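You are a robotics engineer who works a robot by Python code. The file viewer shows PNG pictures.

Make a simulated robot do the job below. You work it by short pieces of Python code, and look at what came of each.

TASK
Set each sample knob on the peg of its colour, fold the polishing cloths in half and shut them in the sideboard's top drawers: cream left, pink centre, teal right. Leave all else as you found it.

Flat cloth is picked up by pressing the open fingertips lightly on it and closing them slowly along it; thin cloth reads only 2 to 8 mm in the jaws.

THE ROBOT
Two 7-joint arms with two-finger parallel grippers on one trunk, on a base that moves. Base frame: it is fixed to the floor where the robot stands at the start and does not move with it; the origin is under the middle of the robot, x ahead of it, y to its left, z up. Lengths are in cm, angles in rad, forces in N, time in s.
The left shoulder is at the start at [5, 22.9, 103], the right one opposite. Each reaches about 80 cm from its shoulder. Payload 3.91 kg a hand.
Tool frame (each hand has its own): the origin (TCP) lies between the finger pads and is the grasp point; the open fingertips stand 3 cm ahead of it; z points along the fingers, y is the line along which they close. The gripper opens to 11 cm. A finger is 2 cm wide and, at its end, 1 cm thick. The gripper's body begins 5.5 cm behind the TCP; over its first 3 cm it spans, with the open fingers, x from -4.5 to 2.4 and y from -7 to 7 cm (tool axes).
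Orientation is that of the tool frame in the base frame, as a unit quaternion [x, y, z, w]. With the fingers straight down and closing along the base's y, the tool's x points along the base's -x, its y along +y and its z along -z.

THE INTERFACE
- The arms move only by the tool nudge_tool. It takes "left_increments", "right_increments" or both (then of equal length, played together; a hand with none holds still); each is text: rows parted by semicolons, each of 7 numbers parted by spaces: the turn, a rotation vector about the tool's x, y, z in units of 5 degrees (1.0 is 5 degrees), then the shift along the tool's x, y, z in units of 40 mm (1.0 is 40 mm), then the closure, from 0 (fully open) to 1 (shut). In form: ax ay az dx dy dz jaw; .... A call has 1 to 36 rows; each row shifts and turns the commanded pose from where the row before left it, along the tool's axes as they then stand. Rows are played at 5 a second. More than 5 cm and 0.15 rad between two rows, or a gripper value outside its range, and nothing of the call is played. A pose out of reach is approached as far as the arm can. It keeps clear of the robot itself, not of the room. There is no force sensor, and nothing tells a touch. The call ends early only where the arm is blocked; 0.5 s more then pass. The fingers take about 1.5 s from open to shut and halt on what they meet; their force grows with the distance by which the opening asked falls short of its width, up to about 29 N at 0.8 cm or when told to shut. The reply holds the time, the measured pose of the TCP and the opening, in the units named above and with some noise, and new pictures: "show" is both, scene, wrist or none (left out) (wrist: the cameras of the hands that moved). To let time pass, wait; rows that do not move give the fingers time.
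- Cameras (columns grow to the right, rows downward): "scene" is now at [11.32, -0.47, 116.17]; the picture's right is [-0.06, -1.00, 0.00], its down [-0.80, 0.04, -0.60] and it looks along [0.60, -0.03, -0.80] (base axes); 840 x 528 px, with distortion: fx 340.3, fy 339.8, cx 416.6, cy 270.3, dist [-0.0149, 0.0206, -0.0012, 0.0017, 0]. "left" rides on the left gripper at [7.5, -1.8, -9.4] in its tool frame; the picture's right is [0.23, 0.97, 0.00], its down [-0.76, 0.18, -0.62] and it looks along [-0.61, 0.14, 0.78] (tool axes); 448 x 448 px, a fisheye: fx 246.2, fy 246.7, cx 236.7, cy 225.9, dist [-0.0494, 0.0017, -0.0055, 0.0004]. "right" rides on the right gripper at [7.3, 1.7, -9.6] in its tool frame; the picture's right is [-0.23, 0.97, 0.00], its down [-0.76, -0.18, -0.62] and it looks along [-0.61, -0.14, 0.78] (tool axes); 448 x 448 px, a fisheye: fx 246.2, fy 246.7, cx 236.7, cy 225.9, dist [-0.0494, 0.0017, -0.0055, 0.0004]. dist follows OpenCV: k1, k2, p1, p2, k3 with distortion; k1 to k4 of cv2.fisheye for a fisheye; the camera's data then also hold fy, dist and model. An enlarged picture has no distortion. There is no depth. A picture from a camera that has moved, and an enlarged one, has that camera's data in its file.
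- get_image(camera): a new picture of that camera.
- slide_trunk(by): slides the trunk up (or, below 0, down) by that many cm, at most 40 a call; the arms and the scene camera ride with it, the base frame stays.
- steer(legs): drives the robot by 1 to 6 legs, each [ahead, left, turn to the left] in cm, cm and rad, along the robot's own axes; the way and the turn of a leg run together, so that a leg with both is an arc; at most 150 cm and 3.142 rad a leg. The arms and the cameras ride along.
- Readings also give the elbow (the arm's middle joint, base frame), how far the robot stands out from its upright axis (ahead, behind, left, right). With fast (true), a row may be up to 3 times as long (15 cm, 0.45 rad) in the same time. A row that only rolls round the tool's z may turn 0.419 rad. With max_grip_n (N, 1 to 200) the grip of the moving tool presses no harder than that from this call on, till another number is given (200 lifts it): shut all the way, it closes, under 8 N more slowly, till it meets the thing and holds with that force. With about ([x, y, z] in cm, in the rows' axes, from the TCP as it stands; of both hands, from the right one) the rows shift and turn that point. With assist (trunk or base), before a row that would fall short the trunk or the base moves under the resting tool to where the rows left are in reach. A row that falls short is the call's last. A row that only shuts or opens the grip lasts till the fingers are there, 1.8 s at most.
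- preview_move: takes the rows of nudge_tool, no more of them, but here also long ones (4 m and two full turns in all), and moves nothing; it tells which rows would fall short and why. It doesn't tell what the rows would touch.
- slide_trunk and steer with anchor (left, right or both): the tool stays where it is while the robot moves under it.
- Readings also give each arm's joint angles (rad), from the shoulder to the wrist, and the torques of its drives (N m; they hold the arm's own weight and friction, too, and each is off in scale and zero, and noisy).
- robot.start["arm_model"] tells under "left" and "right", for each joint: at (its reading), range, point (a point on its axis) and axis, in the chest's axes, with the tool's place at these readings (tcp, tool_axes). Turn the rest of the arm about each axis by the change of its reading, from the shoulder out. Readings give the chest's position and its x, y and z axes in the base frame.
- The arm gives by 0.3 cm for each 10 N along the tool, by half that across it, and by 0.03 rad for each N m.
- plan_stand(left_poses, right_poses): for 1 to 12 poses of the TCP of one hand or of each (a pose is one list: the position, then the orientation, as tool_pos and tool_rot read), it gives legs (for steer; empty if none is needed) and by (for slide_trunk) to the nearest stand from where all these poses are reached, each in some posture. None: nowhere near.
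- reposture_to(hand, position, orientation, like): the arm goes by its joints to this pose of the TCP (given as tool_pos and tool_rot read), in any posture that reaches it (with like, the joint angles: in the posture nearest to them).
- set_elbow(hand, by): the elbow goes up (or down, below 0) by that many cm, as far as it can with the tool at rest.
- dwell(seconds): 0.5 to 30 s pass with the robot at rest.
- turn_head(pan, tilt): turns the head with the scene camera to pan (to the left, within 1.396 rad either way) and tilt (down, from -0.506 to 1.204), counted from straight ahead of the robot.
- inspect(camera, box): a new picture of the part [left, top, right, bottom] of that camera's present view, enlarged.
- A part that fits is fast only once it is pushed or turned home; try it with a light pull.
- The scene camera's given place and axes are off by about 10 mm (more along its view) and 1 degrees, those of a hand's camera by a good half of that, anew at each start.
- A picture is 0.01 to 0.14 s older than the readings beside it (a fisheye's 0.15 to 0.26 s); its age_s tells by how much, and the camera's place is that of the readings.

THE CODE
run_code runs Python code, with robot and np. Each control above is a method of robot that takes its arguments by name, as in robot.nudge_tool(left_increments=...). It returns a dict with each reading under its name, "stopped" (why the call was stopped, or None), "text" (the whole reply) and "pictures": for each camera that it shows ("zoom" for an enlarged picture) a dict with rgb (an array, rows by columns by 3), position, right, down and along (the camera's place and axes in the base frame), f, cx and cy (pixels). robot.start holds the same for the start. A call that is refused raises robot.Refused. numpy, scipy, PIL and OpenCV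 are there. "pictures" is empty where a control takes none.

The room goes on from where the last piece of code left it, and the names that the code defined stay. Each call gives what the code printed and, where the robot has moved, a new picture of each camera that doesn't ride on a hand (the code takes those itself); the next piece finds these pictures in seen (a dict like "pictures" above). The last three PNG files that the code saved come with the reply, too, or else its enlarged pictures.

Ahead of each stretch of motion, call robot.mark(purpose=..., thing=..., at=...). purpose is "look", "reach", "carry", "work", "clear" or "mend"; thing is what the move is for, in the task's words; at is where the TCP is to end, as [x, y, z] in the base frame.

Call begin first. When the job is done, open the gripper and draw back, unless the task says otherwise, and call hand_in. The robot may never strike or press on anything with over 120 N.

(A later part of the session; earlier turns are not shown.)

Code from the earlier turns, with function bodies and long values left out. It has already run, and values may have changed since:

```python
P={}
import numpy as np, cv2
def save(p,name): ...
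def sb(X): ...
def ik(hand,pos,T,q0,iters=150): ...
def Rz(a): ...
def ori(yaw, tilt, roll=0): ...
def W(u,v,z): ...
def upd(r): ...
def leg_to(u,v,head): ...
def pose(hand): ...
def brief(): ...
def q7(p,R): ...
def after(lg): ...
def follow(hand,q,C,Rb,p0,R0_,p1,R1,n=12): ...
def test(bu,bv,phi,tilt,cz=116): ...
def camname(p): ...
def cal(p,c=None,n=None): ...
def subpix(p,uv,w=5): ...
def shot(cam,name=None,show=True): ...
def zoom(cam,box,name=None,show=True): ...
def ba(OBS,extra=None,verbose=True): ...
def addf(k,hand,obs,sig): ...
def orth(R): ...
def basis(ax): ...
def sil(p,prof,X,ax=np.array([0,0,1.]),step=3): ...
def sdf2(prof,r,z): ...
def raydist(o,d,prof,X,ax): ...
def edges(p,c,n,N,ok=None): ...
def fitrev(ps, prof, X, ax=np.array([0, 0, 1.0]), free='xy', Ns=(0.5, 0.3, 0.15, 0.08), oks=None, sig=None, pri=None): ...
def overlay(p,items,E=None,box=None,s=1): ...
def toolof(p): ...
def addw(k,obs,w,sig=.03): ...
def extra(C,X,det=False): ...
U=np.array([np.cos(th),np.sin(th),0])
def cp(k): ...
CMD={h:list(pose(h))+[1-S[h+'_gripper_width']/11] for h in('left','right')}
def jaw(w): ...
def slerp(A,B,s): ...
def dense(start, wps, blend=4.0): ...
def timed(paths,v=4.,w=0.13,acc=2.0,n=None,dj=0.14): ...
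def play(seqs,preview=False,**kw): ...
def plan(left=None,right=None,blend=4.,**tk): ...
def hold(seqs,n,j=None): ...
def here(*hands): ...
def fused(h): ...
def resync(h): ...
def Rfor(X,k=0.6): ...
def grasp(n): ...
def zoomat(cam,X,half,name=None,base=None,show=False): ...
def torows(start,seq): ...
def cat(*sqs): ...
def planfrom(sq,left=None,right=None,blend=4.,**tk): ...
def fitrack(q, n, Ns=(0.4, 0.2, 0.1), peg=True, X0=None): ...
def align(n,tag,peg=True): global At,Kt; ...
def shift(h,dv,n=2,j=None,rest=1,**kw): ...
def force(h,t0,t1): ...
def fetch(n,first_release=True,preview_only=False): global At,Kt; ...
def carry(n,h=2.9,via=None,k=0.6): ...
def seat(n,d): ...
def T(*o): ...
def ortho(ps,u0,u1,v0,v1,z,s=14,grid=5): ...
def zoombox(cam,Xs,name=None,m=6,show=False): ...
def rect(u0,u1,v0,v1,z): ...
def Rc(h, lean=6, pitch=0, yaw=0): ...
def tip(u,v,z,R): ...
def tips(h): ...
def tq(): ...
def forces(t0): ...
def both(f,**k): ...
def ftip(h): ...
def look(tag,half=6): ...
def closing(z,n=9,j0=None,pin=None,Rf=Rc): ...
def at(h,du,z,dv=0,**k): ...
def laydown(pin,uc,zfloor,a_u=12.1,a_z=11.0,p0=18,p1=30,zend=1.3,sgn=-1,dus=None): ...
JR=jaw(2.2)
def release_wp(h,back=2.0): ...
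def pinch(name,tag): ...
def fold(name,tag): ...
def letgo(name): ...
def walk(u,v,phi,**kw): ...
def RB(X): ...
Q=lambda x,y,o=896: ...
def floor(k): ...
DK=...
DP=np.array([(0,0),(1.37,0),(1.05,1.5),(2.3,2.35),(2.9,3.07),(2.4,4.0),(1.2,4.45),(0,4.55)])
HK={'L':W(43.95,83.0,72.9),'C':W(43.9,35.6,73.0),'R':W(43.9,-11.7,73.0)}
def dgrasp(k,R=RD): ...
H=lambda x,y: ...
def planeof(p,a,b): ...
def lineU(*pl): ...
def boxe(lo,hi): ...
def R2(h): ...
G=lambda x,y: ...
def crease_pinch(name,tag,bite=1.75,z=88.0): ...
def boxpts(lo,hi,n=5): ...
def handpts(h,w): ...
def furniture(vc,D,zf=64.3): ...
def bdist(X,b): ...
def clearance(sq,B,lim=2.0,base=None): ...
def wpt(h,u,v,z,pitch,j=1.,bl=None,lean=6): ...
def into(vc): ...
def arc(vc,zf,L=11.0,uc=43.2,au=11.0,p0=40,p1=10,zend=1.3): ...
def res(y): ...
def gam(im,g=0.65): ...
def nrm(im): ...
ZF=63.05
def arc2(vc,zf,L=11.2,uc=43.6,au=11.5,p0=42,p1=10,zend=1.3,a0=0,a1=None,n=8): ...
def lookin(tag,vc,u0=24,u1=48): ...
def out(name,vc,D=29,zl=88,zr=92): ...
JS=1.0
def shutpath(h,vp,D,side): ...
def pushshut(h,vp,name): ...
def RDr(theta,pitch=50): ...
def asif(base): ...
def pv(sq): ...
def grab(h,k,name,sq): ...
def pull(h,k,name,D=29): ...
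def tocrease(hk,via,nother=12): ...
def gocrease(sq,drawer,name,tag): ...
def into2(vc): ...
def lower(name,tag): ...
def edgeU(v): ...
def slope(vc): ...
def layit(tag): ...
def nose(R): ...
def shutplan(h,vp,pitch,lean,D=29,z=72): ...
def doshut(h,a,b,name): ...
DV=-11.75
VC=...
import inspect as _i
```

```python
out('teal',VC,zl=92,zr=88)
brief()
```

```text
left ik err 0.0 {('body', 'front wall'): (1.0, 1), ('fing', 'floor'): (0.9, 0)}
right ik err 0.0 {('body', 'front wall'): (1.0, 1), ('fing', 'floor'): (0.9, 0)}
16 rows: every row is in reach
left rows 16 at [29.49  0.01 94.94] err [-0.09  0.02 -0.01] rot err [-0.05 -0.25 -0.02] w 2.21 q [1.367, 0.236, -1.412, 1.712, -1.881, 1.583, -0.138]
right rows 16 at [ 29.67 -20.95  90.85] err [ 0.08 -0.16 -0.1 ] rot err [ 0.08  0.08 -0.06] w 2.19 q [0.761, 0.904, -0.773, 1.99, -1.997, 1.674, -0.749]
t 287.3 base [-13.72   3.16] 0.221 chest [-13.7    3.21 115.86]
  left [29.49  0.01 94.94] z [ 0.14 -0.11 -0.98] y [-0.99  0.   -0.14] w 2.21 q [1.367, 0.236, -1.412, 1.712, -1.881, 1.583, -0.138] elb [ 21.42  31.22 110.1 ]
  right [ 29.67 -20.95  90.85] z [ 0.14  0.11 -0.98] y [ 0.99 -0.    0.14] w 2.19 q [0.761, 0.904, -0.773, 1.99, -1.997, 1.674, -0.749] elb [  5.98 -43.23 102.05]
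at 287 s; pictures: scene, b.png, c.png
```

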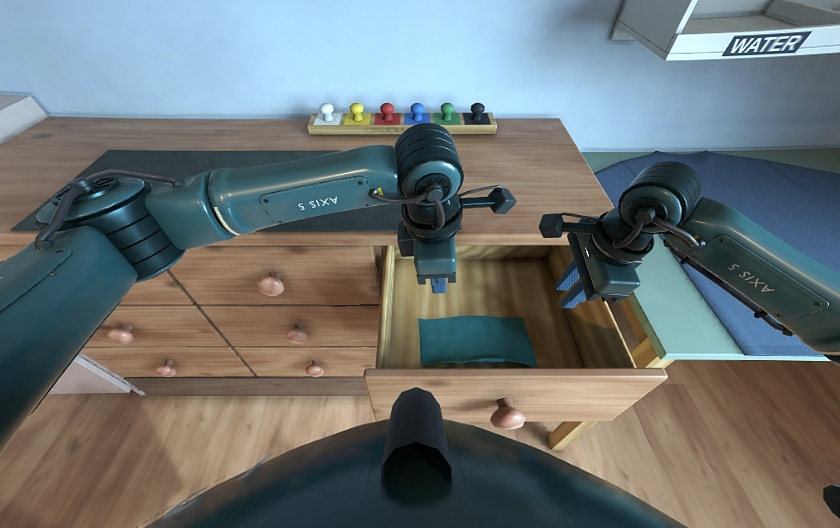

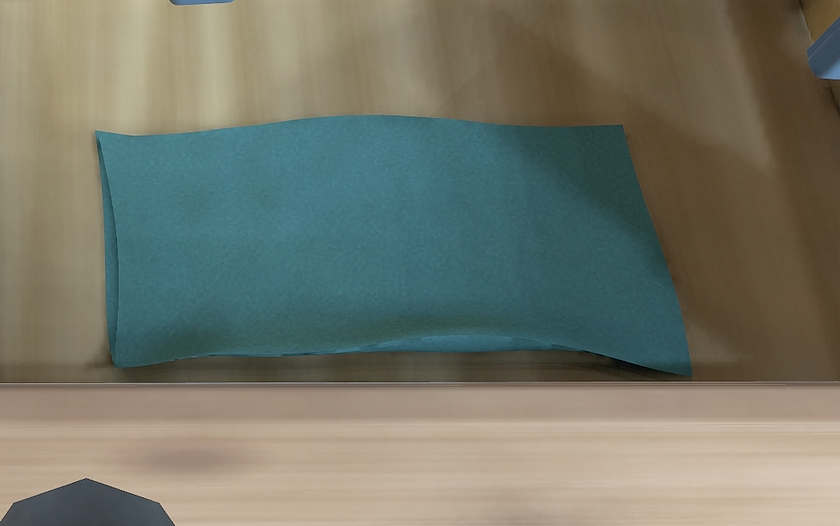

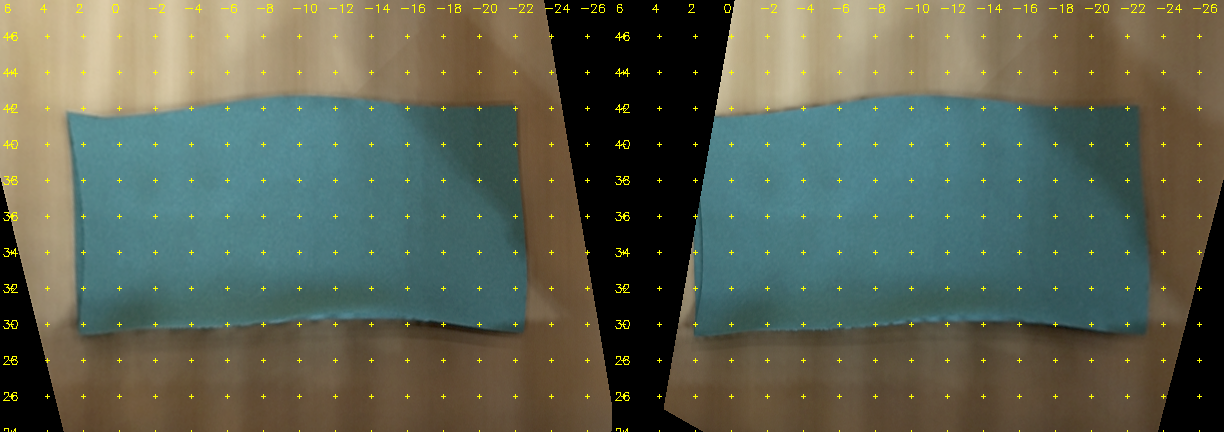

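```python
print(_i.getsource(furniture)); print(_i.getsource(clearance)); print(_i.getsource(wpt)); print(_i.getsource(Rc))
for h,vp,pitch,lean in [('right',-19.5,50,32),('right',-19.5,45,25),('right',-19.5,50,45),('right',-19.5,40,20),('right',-19.5,55,10),('left',-3.5,50,32),('left',-3.5,45,45)]:
    a,b=shutplan(h,vp,pitch,lean)
    print('==',h,vp,pitch,lean,len(a[h]),len(b[h]))
    try:
        print(pv(b))
    except Exception as e: print('ERR',e)
    clearance(a,furniture(DV,29,ZF),1.5)
```

```text
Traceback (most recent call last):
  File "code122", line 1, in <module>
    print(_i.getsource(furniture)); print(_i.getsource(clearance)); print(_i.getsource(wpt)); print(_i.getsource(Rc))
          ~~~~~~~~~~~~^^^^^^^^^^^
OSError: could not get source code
at 287 s; pictures: none, as the robot has not moved
```

```python
print(furniture(DV,29,ZF))
for h,vp,pitch,lean in [('right',-19.5,50,32),('right',-19.5,45,25),('right',-19.5,50,45),('right',-19.5,40,20),('right',-19.5,55,10),('left',-3.5,50,32),('left',-3.5,45,45)]:
    a,b=shutplan(h,vp,pitch,lean)
    print('==',h,vp,pitch,lean,len(a[h]),len(b[h]))
    try:
        print(pv(b))
    except Exception as e: print('ERR',e)
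    clearance(a,furniture(DV,29,ZF),1.5)
```

```text
{'top': ((44.6, -37, 85), (95, 107.5, 87.35)), 'rail': ((47, -35, 82.5), (95, 106, 85)), 'cabinet': ((41, 108.5, 0), (95, 160, 96)), 'right of': ((47, -35, 0), (95, -32.75, 85)), 'left of': ((47, 9.25, 0), (95, 107, 85)), 'table': ((23, -120, 0), (100, -39, 77)), 'panel': ((18.299999999999997, -35.25, 62), (20.299999999999997, 11.75, 82.7)), 'front wall': ((20.299999999999997, -34.15, 62), (21.9, 10.649999999999999, 77.8)), 'wall r': ((20.299999999999997, -34.15, 62), (90, -32.25, 77.8)), 'wall l': ((20.299999999999997, 8.75, 62), (90, 10.649999999999999, 77.8)), 'floor': ((20.299999999999997, -33.75, 62), (90, 10.25, 63.05)), 'knob': ((13.599999999999998, -14.75, 70), (18.299999999999997, -8.75, 76))}
== right -19.5 50 32 13 34
right hand would fall short: row 9, 10, 11, 12, 13, 16 (row 9: joint 3, 5 at its end (1 is at the shoulder); short by 1.0 cm and 0.035 rad; another posture of the arm reaches the last pose; with assist the robot looks for a place from which the rows are in reach)
right ik err 3.56 {('fing', 'panel'): (1.4, 12)}
== right -19.5 45 25 12 33
right hand would fall short: row 6, 7 (row 6: joint 4 at its end (1 is at the shoulder); short by 1.2 cm and 0.035 rad; another posture of the arm reaches the last pose; with assist the robot looks for a place from which the rows are in reach)
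right ik err 5.57 {('fing', 'panel'): (1.4, 11)}
== right -19.5 50 45 13 34
every row is in reach
right ik err 0.0 {('body', 'panel'): (0.3, 12), ('fing', 'panel'): (1.4, 12)}
== right -19.5 40 20 12 33
right hand would fall short: row 6, 7 (row 6: joint 4 at its end (1 is at the shoulder); short by 1.5 cm and 0.035 rad; another posture of the arm reaches the last pose; with assist the robot looks for a place from which the rows are in reach)
right ik err 2.22 {('body', 'panel'): (1.2, 11), ('fing', 'panel'): (1.4, 11)}
== right -19.5 55 10 13 34
right hand would fall short: row 6, 7, 8, 9, 10, 11 (row 6: joint 4 at its end (1 is at the shoulder); short by 2.5 cm and 0.07 rad; another posture of the arm reaches the last pose; with assist the robot looks for a place from which the rows are in reach)
right ik err 6.68 {('fing', 'panel'): (1.4, 12)}
== left -3.5 50 32 13 34
left hand would fall short: row 9, 10, 11, 12, 13, 15 (row 9: joint 5 at its end (1 is at the shoulder); short by 2.3 cm and 0.105 rad; another posture of the arm reaches the last pose; with assist the robot looks for a place from which the rows are in reach)
left ik err 6.03 {('fing', 'panel'): (1.4, 12)}
== left -3.5 45 45 13 34
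left hand would fall short: row 9, 10, 11, 12, 13 (row 9: joint 5 at its end (1 is at the shoulder); short by 2.7 cm and 0.122 rad; another posture of the arm reaches the last pose; with assist the robot looks for a place from which the rows are in reach)
left ik err 3.6 {('body', 'panel'): (-0.3, 12), ('fing', 'panel'): (1.4, 12)}
at 287 s; pictures: scene
```

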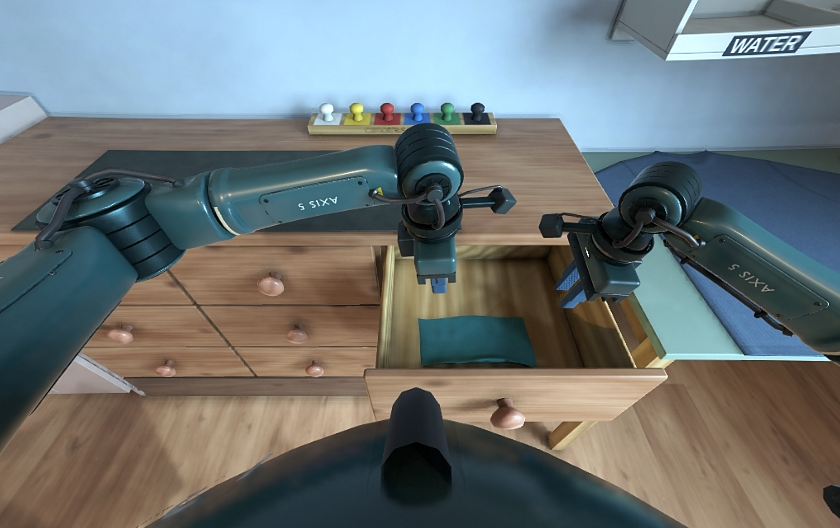

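```python
for h,vp,pitch,lean,z in [('right',-19.5,55,45,72),('right',-19.5,55,42,74),('right',-19.5,53,40,74),('right',-19.5,58,42,74),('right',-19.5,52,38,75),('right',-19.5,60,45,74),('right',-4,50,32,72),('right',-4,53,35,73)]:
    a,b=shutplan(h,vp,pitch,lean,z=z)
    print('==',h,vp,pitch,lean,z,len(a[h]),len(b[h]))
    try:
        print(pv(b))
    except Exception as e: print('ERR',e)
    clearance(a,furniture(DV,29,ZF),2.5)
    F0={k:v for k,v in furniture(DV,0.3,ZF).items() if k in('top','rail','table','right of','left of','knob')}
    clearance(b,F0,3.5)
```

```text
== right -19.5 55 45 72 14 35
every row is in reach
right ik err 0.0 {('body', 'panel'): (0.9, 13), ('fing', 'panel'): (1.4, 13)}
right ik err 0.0 {('body', 'top'): (2.8, 33), ('body', 'rail'): (2.2, 34), ('body', 'right of'): (2.0, 33), ('flange', 'table'): (3.1, 22), ('wrist', 'table'): (-0.2, 34), ('forearm', 'table'): (2.4, 26)}
== right -19.5 55 42 74 13 34
right hand would fall short: row 9, 10, 11, 12, 13, 16, 17 (row 9: joint 5 at its end (1 is at the shoulder); short by 0.8 cm and 0.052 rad; another posture of the arm reaches the last pose; with assist the robot looks for a place from which the rows are in reach)
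right ik err 0.0 {('body', 'panel'): (1.2, 12), ('fing', 'panel'): (1.4, 12)}
right ik err 0.0 {('body', 'top'): (1.2, 33), ('body', 'rail'): (0.5, 33), ('body', 'right of'): (2.6, 33), ('wrist', 'table'): (2.2, 33)}
== right -19.5 53 40 74 13 34
right hand would fall short: row 9, 10, 11, 12, 16 (row 9: joint 5 at its end (1 is at the shoulder); short by 0.9 cm and 0.052 rad; another posture of the arm reaches the last pose; with assist the robot looks for a place from which the rows are in reach)
right ik err 0.02 {('body', 'panel'): (1.2, 12), ('fing', 'panel'): (1.4, 12)}
right ik err 0.02 {('body', 'top'): (0.9, 32), ('body', 'rail'): (0.3, 32), ('body', 'right of'): (2.7, 32), ('wrist', 'table'): (3.1, 24)}
== right -19.5 58 42 74 13 34
right hand would fall short: row 9, 10, 11, 12, 16, 17 (row 9: joint 5 at its end (1 is at the shoulder); short by 1.6 cm and 0.105 rad; another posture of the arm reaches the last pose; with assist the robot looks for a place from which the rows are in reach)
right ik err 0.43 {('body', 'panel'): (1.6, 12), ('fing', 'panel'): (1.4, 12)}
right ik err 0.43 {('body', 'top'): (1.5, 32), ('body', 'rail'): (0.8, 33), ('body', 'right of'): (2.9, 32), ('wrist', 'table'): (1.6, 24)}
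== right -19.5 52 38 75 12 33
right hand would fall short: row 9, 10, 11, 12 (row 9: joint 5 at its end (1 is at the shoulder); short by 2.3 cm and 0.122 rad; another posture of the arm reaches the last pose; with assist the robot looks for a place from which the rows are in reach)
right ik err 1.47 {('body', 'panel'): (1.3, 11), ('fing', 'panel'): (1.4, 11)}
right ik err 1.47 {('body', 'top'): (0.1, 32), ('body', 'rail'): (-0.3, 32), ('body', 'right of'): (3.0, 32)}
== right -19.5 60 45 74 14 35
every row is in reach
right ik err 0.0 {('body', 'panel'): (1.5, 13), ('fing', 'panel'): (1.4, 13)}
right ik err 0.0 {('body', 'top'): (1.8, 34), ('body', 'rail'): (0.8, 33), ('body', 'right of'): (2.6, 34), ('flange', 'table'): (3.4, 23), ('wrist', 'table'): (0.4, 34)}
== right -4 50 32 72 15 36
right hand would fall short: row 8, 9, 10, 11, 12 (row 8: joint 4 at its end (1 is at the shoulder); short by 1.4 cm and 0.035 rad; another posture of the arm reaches the last pose; with assist the robot looks for a place from which the rows are in reach)
right ik err 3.83 {('body', 'panel'): (1.7, 14), ('body', 'knob'): (0.9, 14), ('fing', 'panel'): (1.4, 14), ('fing', 'knob'): (1.0, 14)}
right ik err 3.83 {('body', 'top'): (2.0, 35), ('body', 'rail'): (1.6, 35), ('body', 'knob'): (-0.1, 35), ('fing', 'knob'): (0.1, 34)}
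== right -4 53 35 73 15 36
right hand would fall short: row 8, 9, 10, 11, 12 (row 8: joint 4 at its end (1 is at the shoulder); short by 1.7 cm and 0.052 rad; another posture of the arm reaches the last pose; with assist the robot looks for a place from which the rows are in reach)
right ik err 3.74 {('body', 'panel'): (1.8, 14), ('body', 'knob'): (1.3, 14), ('fing', 'panel'): (1.4, 14), ('fing', 'knob'): (0.8, 14)}
right ik err 3.74 {('body', 'top'): (1.7, 35), ('body', 'rail'): (1.1, 34), ('body', 'knob'): (-0.3, 35), ('fing', 'knob'): (0.5, 34)}
at 287 s; pictures: scene
```

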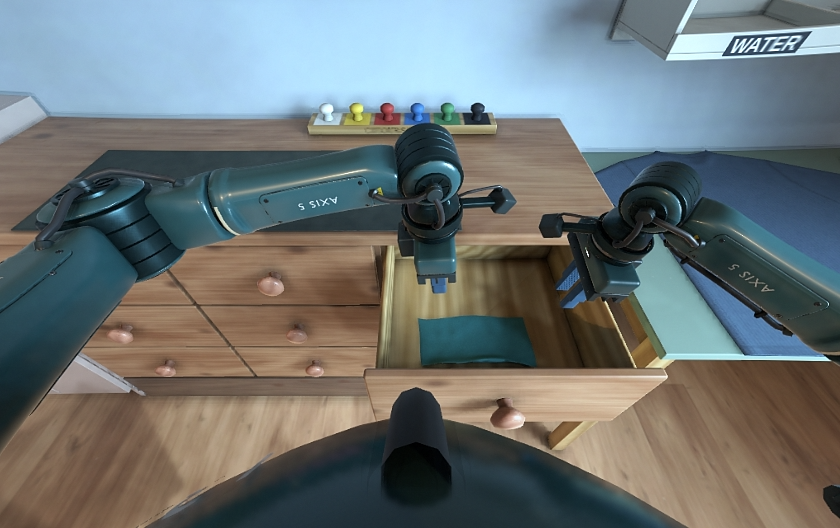

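```python
def shutplan2(h,vp,p0,l0,p1,l1,D=29,z=72):
    f=47.3-D; n0=nose(Rc(h,pitch=p0,lean=l0)); n1=nose(Rc(h,pitch=p1,lean=l1))
    a=plan(**{h:[wpt(h,f-3.8,vp,88,14,jaw(1.2),5,lean=(6+l0)/2+4),wpt(h,f-4.3,vp,78,p0-8,JS,4,lean=l0),wpt(h,f-1.4-n0,vp,z,p0,JS,lean=l0)]},v=3.4,acc=2.5)
    b=planfrom(a,**{h:[wpt(h,46.4-n1,vp,z,p1,JS,lean=l1)]},v=2.2,acc=3)
    b=hold(planfrom(b,**{h:[wpt(h,47.2-n1,vp,z,p1,JS,lean=l1)]},n=3,acc=1),1)
    return a,b
F0={k:v for k,v in furniture(DV,0.3,ZF).items() if k in('top','rail','table','right of','left of','knob')}
for o in [(-19.5,55,44,50,15,72),(-19.5,53,40,50,15,70),(-19.5,53,38,50,15,69),(-19.5,55,40,52,18,69),(-20.5,53,40,52,18,70.5),(-19.5,50,35,50,20,69)]:
    a,b=shutplan2('right',*o[:5],z=o[5])
    print('==',o,len(a['right']),len(b['right']))
    print(pv(b))
    clearance(a,furniture(DV,29,ZF),2.5)
    clearance(b,F0,5)
```

```text
== (-19.5, 55, 44, 50, 15, 72) 14 35
every row is in reach
right ik err 0.0 {('body', 'panel'): (1.0, 13), ('fing', 'panel'): (1.4, 13)}
right ik err 0.01 {('body', 'top'): (1.8, 33), ('body', 'rail'): (1.7, 34), ('fing', 'knob'): (3.8, 34)}
== (-19.5, 53, 40, 50, 15, 70) 14 35
right hand would fall short: row 9, 10, 11, 12, 13, 14, 16, 17 (row 9: joint 5 at its end (1 is at the shoulder); short by 0.9 cm and 0.052 rad; another posture of the arm reaches the last pose; with assist the robot looks for a place from which the rows are in reach)
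right ik err 1.31 {('body', 'panel'): (1.2, 13), ('fing', 'panel'): (1.4, 13)}
right ik err 1.31 {('body', 'top'): (3.4, 34), ('body', 'rail'): (3.0, 34), ('cam', 'knob'): (4.8, 33), ('fing', 'knob'): (3.8, 34)}
== (-19.5, 53, 38, 50, 15, 69) 14 35
right hand would fall short: row 9, 10, 11, 12, 13, 17 (row 9: joint 5 at its end (1 is at the shoulder); short by 1.8 cm and 0.087 rad; another posture of the arm reaches the last pose; with assist the robot looks for a place from which the rows are in reach)
right ik err 1.32 {('body', 'panel'): (1.4, 13), ('fing', 'panel'): (1.4, 13)}
right ik err 1.32 {('body', 'top'): (4.1, 33), ('body', 'rail'): (3.8, 34), ('body', 'knob'): (4.8, 33), ('cam', 'knob'): (4.3, 33), ('fing', 'knob'): (3.8, 34)}
== (-19.5, 55, 40, 52, 18, 69) 14 35
right hand would fall short: row 9, 10, 11, 12, 13, 14, 16, 17, 18 (row 9: joint 5 at its end (1 is at the shoulder); short by 1.7 cm and 0.087 rad; another posture of the arm reaches the last pose; with assist the robot looks for a place from which the rows are in reach)
right ik err 1.13 {('body', 'panel'): (1.5, 13), ('fing', 'panel'): (1.4, 13)}
right ik err 1.13 {('body', 'top'): (4.5, 33), ('body', 'rail'): (4.1, 34), ('cam', 'knob'): (4.7, 34), ('fing', 'knob'): (3.8, 34)}
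== (-20.5, 53, 40, 52, 18, 70.5) 14 35
every row is in reach
right ik err 0.0 {('body', 'panel'): (1.2, 13), ('fing', 'panel'): (1.4, 13)}
right ik err 0.0 {('body', 'top'): (3.4, 34), ('body', 'rail'): (2.9, 34), ('fing', 'knob'): (4.8, 34)}
== (-19.5, 50, 35, 50, 20, 69) 14 35
right hand would fall short: row 9, 10, 11, 12, 13, 14, 17 (row 9: joint 5 at its end (1 is at the shoulder); short by 1.5 cm and 0.07 rad; another posture of the arm reaches the last pose; with assist the robot looks for a place from which the rows are in reach)
right ik err 1.7 {('body', 'panel'): (1.4, 13), ('fing', 'panel'): (1.4, 13)}
right ik err 1.7 {('body', 'top'): (4.2, 34), ('body', 'rail'): (3.8, 33), ('cam', 'knob'): (4.9, 34), ('fing', 'knob'): (3.8, 27)}
at 287 s; pictures: scene
```

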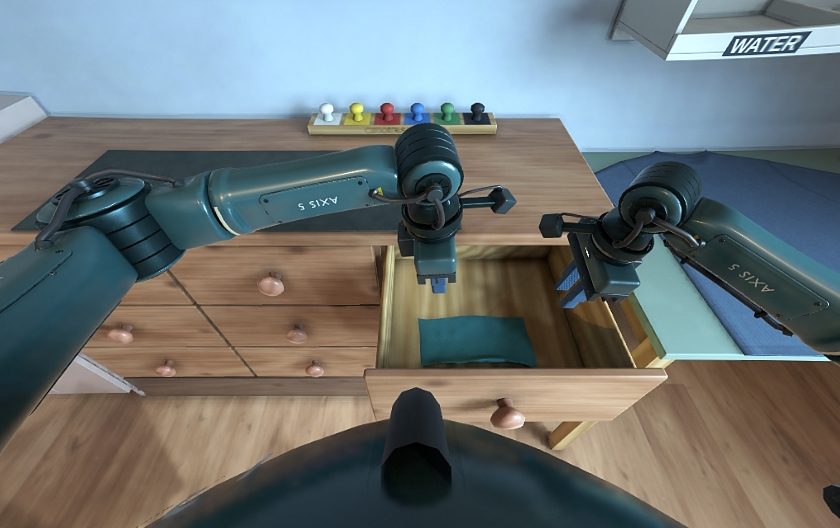

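```python
best=None
for o in [(-21.5,56,40,53,18,70.5),(-21.5,57,42,53,18,70.5),(-21,55,41,53,18,70.5),(-20.5,53,40,52,18,70.5)]:
    a,b=shutplan2('right',*o[:5],z=o[5])
    t=pv(b); print('==',o,t[:90])
    clearance(a,furniture(DV,29,ZF),2.5); clearance(b,F0,4)
    if 'every row' in t:
        best=(a,b); break
if best: doshut('right',*best,'right top drawer')
```

```text
== (-21.5, 56, 40, 53, 18, 70.5) every row is in reach
right ik err 0.0 {('body', 'panel'): (1.6, 13), ('fing', 'panel'): (1.4, 13)}
right ik err 0.0 {('body', 'top'): (3.5, 33), ('body', 'rail'): (3.0, 34)}
right rows 14 at [ 13.95 -23.42  71.66] err [ 0.06  0.   -0.13] rot err [ 0.37 -0.01 -0.17] w 0.0 q [0.878, 1.206, -2.3, 1.801, -1.817, -0.789, -1.595]
right rows 21 at [ 43.78 -22.34  72.06] err [-0.28  0.09 -0.16] rot err [0.22 0.51 0.5 ] w 0.0 q [1.112, 0.754, -2.002, 1.278, -0.792, -0.276, -2.107]
[ 46.01 -21.43  70.22] 0.8745585766719355
t 296.6 base [-13.72   3.16] 0.221 chest [-13.86   3.15 115.95]
  left [29.5   0.02 94.92] z [ 0.14 -0.1  -0.98] y [-0.99  0.   -0.14] w 2.21 q [1.372, 0.237, -1.422, 1.71, -1.876, 1.574, -0.136] elb [ 21.27  31.46 109.97]
  right [ 43.78 -22.34  72.06] z [ 0.75  0.32 -0.58] y [0.61 0.   0.79] w 0.0 q [1.112, 0.754, -2.002, 1.278, -0.792, -0.276, -2.107] elb [ 12.2  -39.55 104.58]
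at 297 s; pictures: scene
```

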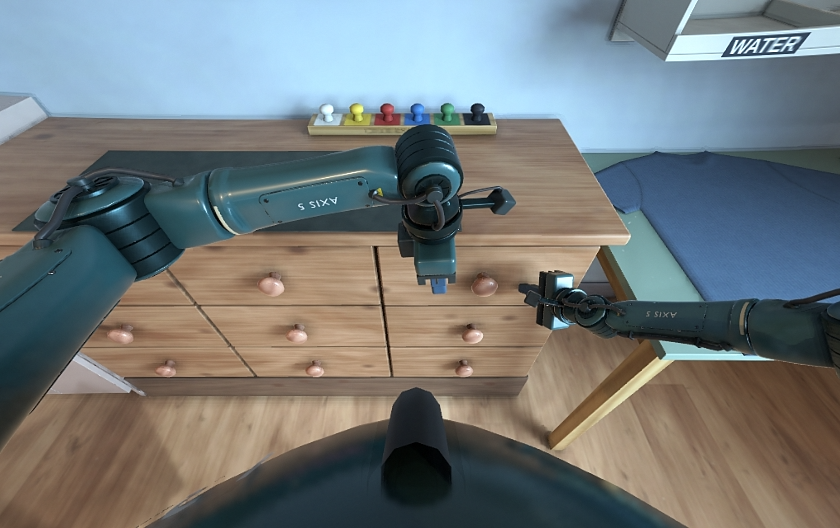

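```python
z=zoomat('scene',HK['R'],5)
print(fitrev([cal(z)],DP,DK['R'],-U,free='xy',Ns=(.5,.2,.1)))
print(fitrev([cal(P['zd7R'])],DP,DK['R'],-U,free='xy',Ns=(.5,.2,.1)))
z2=robot.inspect(camera='scene',box=[360,220,640,396])['pictures']['zoom']
save(gam(z2['rgb']),'b.png')
save(np.hstack([gam(z['rgb']),gam(P['zd7R']['rgb'])]),'c.png')
```

```text
(array([48.4 , -1.42, 72.74]), array([-0.98, -0.22,  0.  ]), 0.015567123621858373, [array([[405.64, 186.73],
       [402.78, 186.9 ],
       [400.05, 187.79],
       [397.27, 188.6 ],
       [394.59, 189.75],
       [391.67, 190.53],
       [388.89, 191.91],
       [386.17, 193.4 ],
       [383.4 , 195.01],
       [380.57, 196.98],
       [378.03, 199.64],
       [375.57, 202.27],
       [373.88, 205.15],
       [372.53, 207.88],
       [371.23, 210.63],
       [371.77, 213.54],
       [371.76, 216.4 ],
       [372.22, 219.4 ],
       [373.91, 222.04],
       [377.1 , 223.97],
       [375.79, 229.82],
       [374.41, 230.36],
       [371.74, 232.  ],
       [368.82, 234.11],
       [366.03, 236.51],
       [363.46, 239.14],
       [360.89, 241.71],
       [358.3 , 244.68],
       [355.96, 247.89],
       [352.38, 249.84],
       [350.46, 253.45],
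       [348.88, 256.76],
       [346.95, 259.62],
       [345.57, 262.54],
       [344.18, 265.26],
       [343.09, 267.93],
       [341.91, 270.59],
       [340.84, 273.27],
       [340.25, 276.04],
       [341.  , 278.83],
       [340.89, 281.57],
       [340.95, 284.35],
       [341.14, 287.23],
       [342.02, 290.09],
       [343.71, 292.76],
       [345.29, 295.58],
       [347.1 , 298.45],
       [349.09, 301.49],
       [351.49, 304.27],
       [355.75, 305.56],
       [358.32, 308.53],
       [360.68, 311.7 ],
       [363.46, 314.46],
       [366.7 , 316.6 ],
       [369.58, 318.54],
       [372.03, 320.53],
       [374.72, 322.24],
       [377.29, 323.93],
       [380.19, 324.88],
       [382.19, 327.84],
       [384.95, 328.96],
       [387.93, 329.29],
       [390.66, 330.06],
       [393.36, 331.06],
       [396.25, 331.16],
       [399.07, 331.13],
       [401.84, 331.5 ],
       [404.6 , 331.92],
       [407.38, 332.03],
       [410.15, 332.14],
       [412.91, 332.88],
       [415.68, 332.15],
       [418.45, 332.05],
       [421.25, 331.95],
       [423.99, 331.48],
       [426.77, 331.13],
       [429.56, 331.09],
       [432.45, 331.04],
       [435.14, 330.11],
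       [437.83, 329.17],
       [440.66, 328.58],
       [443.45, 327.84],
       [446.24, 326.97],
       [449.01, 326.06],
       [451.86, 325.19],
       [454.63, 324.02],
       [457.33, 322.66],
       [459.97, 321.08],
       [462.83, 319.76],
       [465.67, 318.2 ],
       [468.69, 316.71],
       [471.27, 314.38],
       [473.83, 311.97],
       [476.61, 309.58],
       [479.15, 307.29],
       [481.5 , 304.62],
       [483.03, 301.5 ],
       [484.73, 298.72],
       [486.21, 296.04],
       [490.39, 287.76],
       [491.75, 284.98],
       [493.03, 282.2 ],
       [494.2 , 279.43],
       [495.42, 276.69],
       [496.78, 274.02],
       [496.98, 271.08],
       [497.06, 268.27],
       [497.15, 265.55],
       [497.  , 262.79],
       [497.92, 259.98],
       [496.88, 257.27],
       [495.54, 254.72],
       [494.27, 252.07],
       [492.96, 249.2 ],
       [491.29, 246.33],
       [488.98, 243.63],
       [485.97, 241.25],
       [483.38, 238.86],
       [480.76, 236.73],
       [478.19, 234.61],
       [475.82, 232.31],
       [473.32, 230.31],
       [470.75, 228.67],
       [468.13, 226.82],
       [464.26, 228.04],
       [461.65, 226.5 ],
       [458.85, 225.3 ],
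       [455.93, 224.52],
       [453.15, 223.58],
       [450.18, 223.18],
       [447.36, 222.98],
       [444.64, 221.34],
       [444.25, 213.05],
       [444.95, 210.27],
       [445.17, 207.53],
       [442.22, 199.07],
       [434.49, 193.1 ],
       [432.73, 189.82],
       [429.73, 188.86],
       [426.39, 189.93],
       [423.75, 188.95],
       [420.97, 188.86],
       [418.36, 188.25],
       [415.68, 188.06],
       [412.91, 188.  ],
       [410.15, 185.97],
       [407.34, 186.4 ]])])
(array([48.64, -1.38, 72.74]), array([-0.98, -0.22,  0.  ]), 0.02134243796177007, [array([[401.2 , 180.72],
       [398.4 , 181.01],
       [395.61, 181.62],
       [392.84, 182.49],
       [390.06, 183.36],
       [387.14, 184.13],
       [384.38, 185.49],
       [381.66, 187.  ],
       [378.85, 188.47],
       [375.9 , 190.25],
       [373.42, 192.88],
       [370.96, 195.54],
       [368.83, 198.34],
       [367.75, 201.32],
       [366.54, 204.07],
       [366.1 , 206.98],
       [366.18, 209.91],
       [366.96, 212.85],
       [368.07, 215.75],
       [369.48, 218.5 ],
       [370.16, 221.42],
       [371.13, 223.47],
       [369.64, 224.44],
       [366.83, 225.87],
       [363.77, 227.91],
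       [360.96, 230.26],
       [358.26, 233.04],
       [355.69, 235.55],
       [353.02, 238.4 ],
       [350.74, 241.67],
       [348.41, 244.87],
       [345.8 , 247.71],
       [344.09, 250.82],
       [342.41, 253.82],
       [341.36, 256.93],
       [340.1 , 259.74],
       [339.  , 262.26],
       [338.04, 264.91],
       [337.06, 267.46],
       [336.24, 270.15],
       [337.  , 272.85],
       [337.28, 275.38],
       [338.16, 278.06],
       [338.48, 280.56],
       [339.4 , 283.13],
       [340.66, 285.64],
       [341.95, 288.53],
       [343.75, 291.23],
       [345.88, 294.04],
       [348.11, 296.76],
       [350.45, 299.86],
       [352.61, 303.24],
       [354.98, 306.4 ],
       [357.64, 309.27],
       [360.93, 311.38],
       [363.86, 313.4 ],
       [366.55, 315.32],
       [369.22, 317.13],
       [371.83, 318.86],
       [374.7 , 319.79],
       [377.52, 320.84],
       [380.31, 321.72],
       [383.14, 322.34],
       [385.87, 323.02],
       [388.58, 323.9 ],
       [391.45, 323.8 ],
       [394.25, 323.81],
       [402.37, 326.04],
       [405.15, 326.14],
       [407.91, 326.78],
       [410.68, 326.34],
       [413.47, 325.98],
       [416.24, 325.81],
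       [418.99, 325.45],
       [421.77, 325.09],
       [424.57, 324.98],
       [427.43, 324.84],
       [430.15, 324.03],
       [432.85, 323.14],
       [435.62, 322.39],
       [438.39, 321.62],
       [441.21, 320.87],
       [444.03, 319.92],
       [446.86, 318.98],
       [449.56, 317.8 ],
       [452.23, 316.23],
       [455.03, 314.91],
       [457.71, 313.22],
       [460.6 , 311.87],
       [463.47, 310.23],
       [466.08, 307.98],
       [468.76, 305.45],
       [472.78, 304.13],
       [491.06, 244.42],
       [487.35, 242.8 ],
       [485.76, 239.81],
       [483.2 , 237.33],
       [480.21, 234.99],
       [477.53, 232.73],
       [474.97, 230.52],
       [472.37, 228.48],
       [470.04, 226.18],
       [467.55, 224.23],
       [465.03, 222.61],
       [461.7 , 222.39],
       [458.91, 221.16],
       [456.08, 220.07],
       [453.2 , 219.15],
       [450.38, 218.08],
       [447.69, 216.95],
       [444.49, 217.33],
       [441.85, 216.42],
       [440.18, 212.28],
       [438.5 , 209.76],
       [439.06, 207.02],
       [439.59, 204.25],
       [439.33, 201.46],
       [439.17, 198.66],
       [438.77, 195.77],
       [437.03, 193.18],
       [434.83, 190.78],
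       [431.85, 189.25],
       [429.51, 186.91],
       [426.91, 185.49],
       [423.93, 184.92],
       [421.9 , 181.98],
       [418.75, 182.94],
       [415.98, 182.84],
       [413.36, 182.28],
       [410.68, 182.18],
       [407.91, 182.11],
       [405.14, 180.08],
       [402.32, 180.41]])])
at 297 s; pictures: b.png, c.png
```

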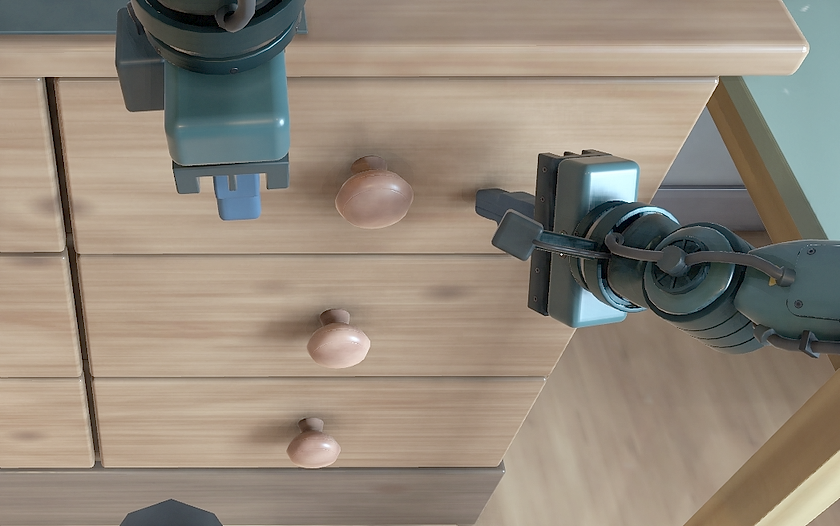

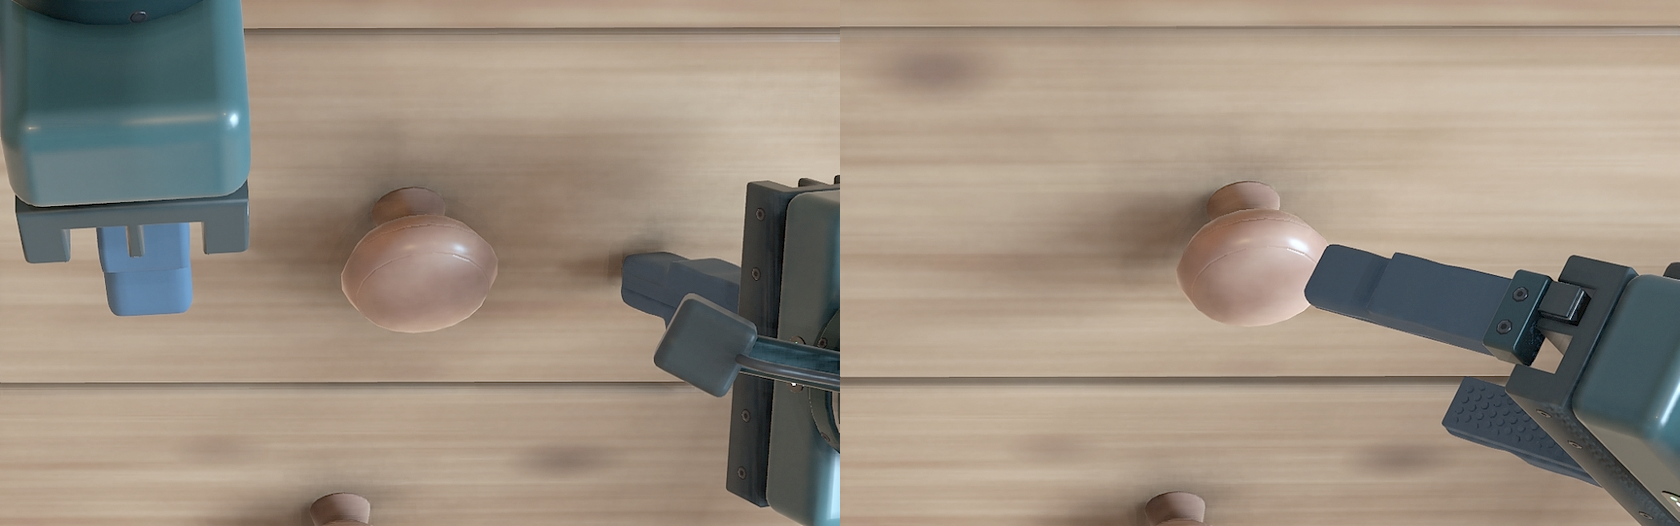

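```python
n1=nose(Rc('right',pitch=53,lean=18))
s=hold(plan(right=[wpt('right',47.7-n1,-21.5,70.5,53,JS,lean=18)],n=2,acc=1),1)
robot.mark(purpose='work',thing='right top drawer',at=list(s['right'][-1][0])); play(s)
print(ftip('right'))
z=zoomat('scene',HK['R'],5)
print(sb(fitrev([cal(z)],DP,DK['R'],-U,free='xy',Ns=(.5,.2,.1))[0]), sb(fitrev([cal(P['zd7R'])],DP,DK['R'],-U,free='xy',Ns=(.5,.2,.1))[0]))
save(np.hstack([gam(z['rgb']),gam(P['zd7R']['rgb'])]),'c.png')
```

```text
right rows 3 at [ 44.15 -22.31  71.97] err [-0.41  0.12 -0.25] rot err [0.25 0.76 0.64] w 0.0 q [1.108, 0.749, -1.993, 1.264, -0.801, -0.26, -2.098]
[ 46.29 -21.35  70.17]
[ 47.19 -11.82  72.74] [ 47.2  -11.82  72.74]
at 297 s; pictures: scene, c.png
```

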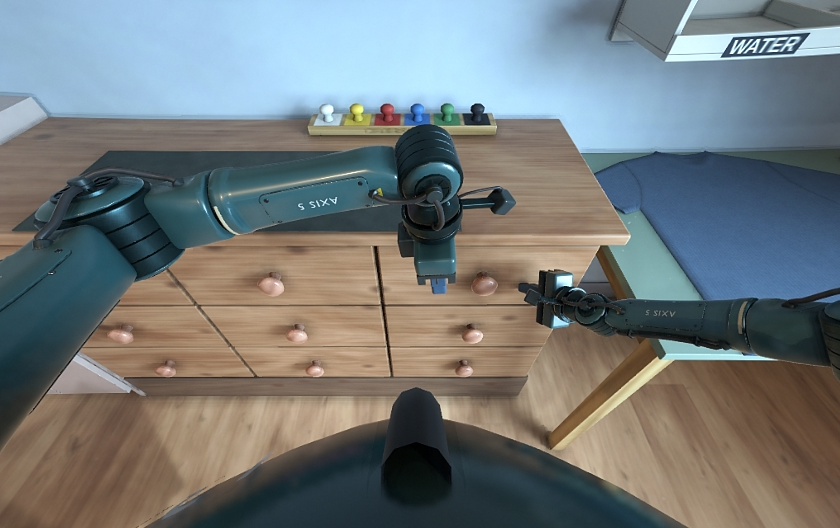

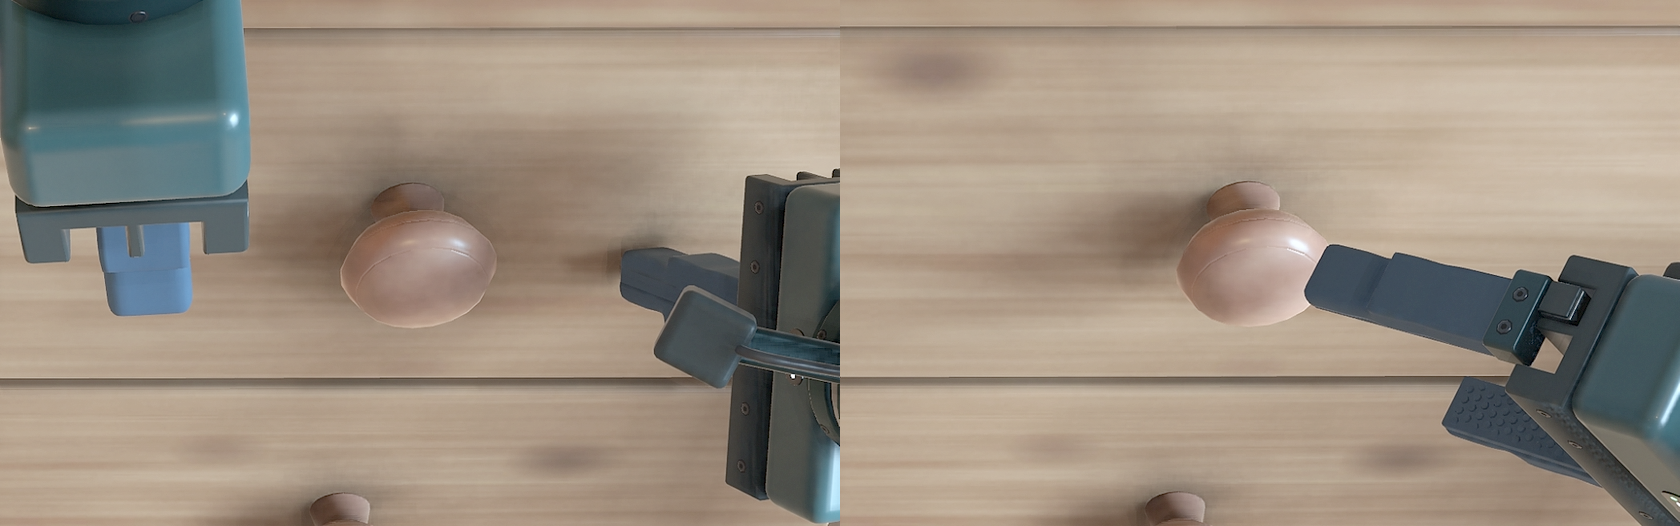

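```python
pl,Rl,_=CMD['left']
s=plan(right=[wpt('right',41,-22,73.5,52,JS,3,lean=19),wpt('right',30,-23,83,42,0.0,lean=22)],v=3,acc=2.5)
n=len(s['right'])
s['left']=[(pl,Rl,JR*(1-(i+1)/n)) for i in range(n)]
s=hold(s,3)
t=pv(s); print(t)
clearance(s,F0,4)
if 'every row' in t:
    robot.mark(purpose='clear',thing='right top drawer',at=list(s['right'][-1][0])); play(s)
brief()
```

```text
every row is in reach
right ik err 0.2 {('body', 'top'): (3.3, 0), ('body', 'rail'): (2.8, 0)}
left ik err 0.0 {}
right rows 15 at [ 28.08 -24.03  85.09] err [-0.05  0.09  0.02] rot err [ 0.07  0.03 -0.01] w 11.01 q [1.852, 1.279, -2.58, 2.135, 0.084, -0.318, -2.944]
left rows 15 at [29.5   0.02 94.9 ] err [-0.09  0.03 -0.05] rot err [-0.11  0.    0.05] w 10.99 q [1.374, 0.237, -1.419, 1.712, -1.874, 1.574, -0.138]
t 300.4 base [-13.72   3.16] 0.221 chest [-13.76   3.17 115.85]
  left [29.5   0.02 94.9 ] z [ 0.14 -0.11 -0.98] y [-0.99 -0.   -0.14] w 10.99 q [1.374, 0.237, -1.419, 1.712, -1.874, 1.574, -0.138] elb [ 21.2   31.56 110.13]
  right [ 28.08 -24.03  85.09] z [ 0.62  0.38 -0.69] y [ 0.74 -0.    0.67] w 11.01 q [1.852, 1.279, -2.58, 2.135, 0.084, -0.318, -2.944] elb [  1.16 -49.17 117.38]
at 300 s; pictures: scene
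```

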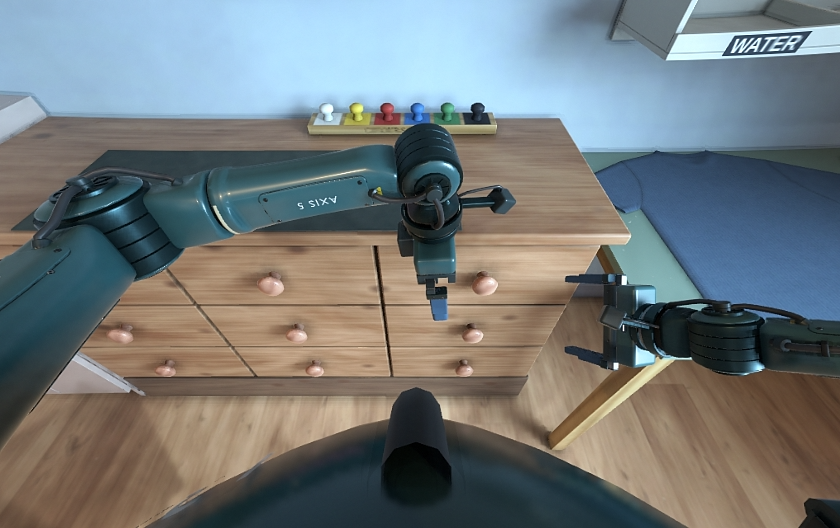

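```python
a=robot.inspect(camera='scene',box=[295,60,510,175])['pictures']['zoom']; save(a['rgb'],'a.png')
b=robot.inspect(camera='scene',box=[60,200,420,410])['pictures']['zoom']; save(gam(b['rgb']),'b.png')
for k in ('C','R'):
    try:
        z=zoomat('scene',HK[k],5); print(k, sb(fitrev([cal(z)],DP,DK[k],-U,free='xy',Ns=(.5,.2,.1))[0]))
    except Exception as e: print(k,e)
print([k for k in P if k.startswith('zd')])
l=robot.get_image(camera='left')['pictures']['left']; r=robot.get_image(camera='right')['pictures']['right']
save(gam(np.hstack([l['rgb'],r['rgb']])),'c.png')
```

```text
C [47.09 35.54 72.92]
R [ 47.2  -11.82  72.74]
['zd1L', 'zd1C', 'zd2L', 'zd2C', 'zd2l', 'zd2r', 'zd3L', 'zd3l', 'zd4C', 'zd4R', 'zd4l', 'zd4r', 'zd4r2', 'zd5C', 'zd6C', 'zd7R']
at 300 s; pictures: a.png, b.png, c.png
```

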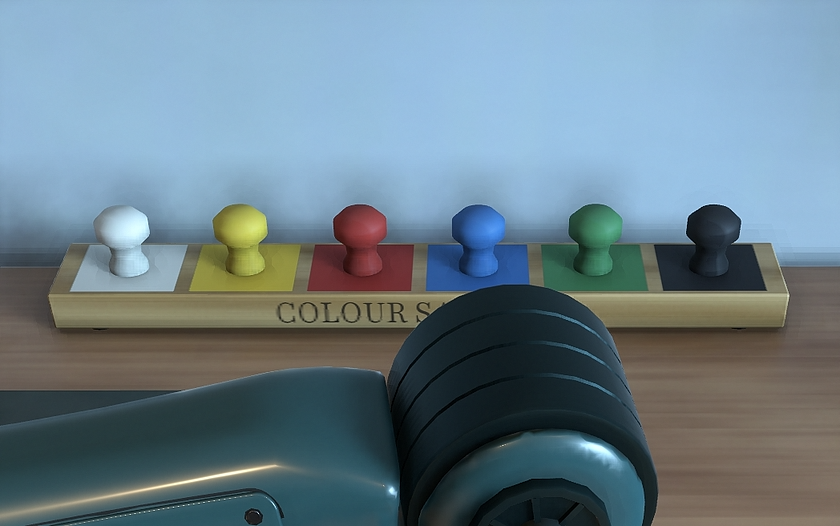

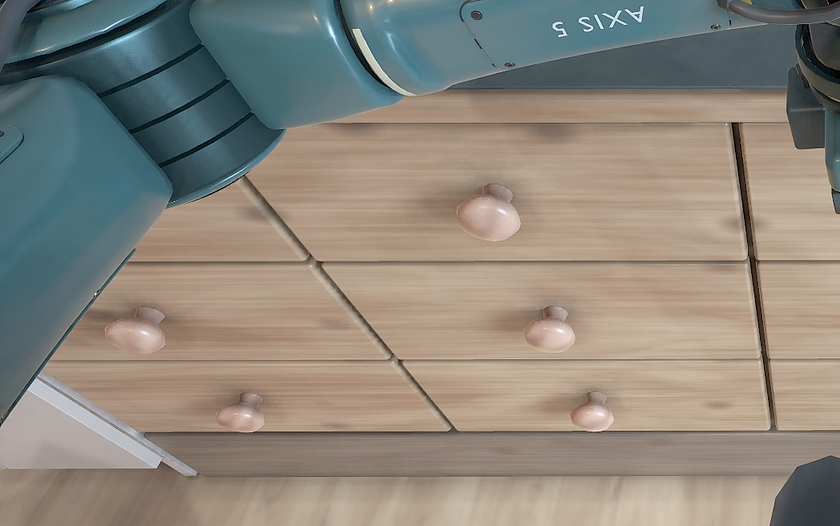

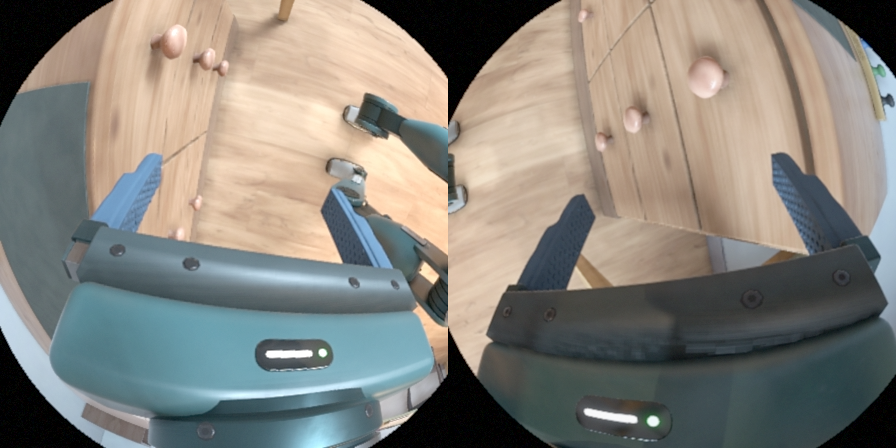

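Request:
hand_in()

```text
Handed in.
```

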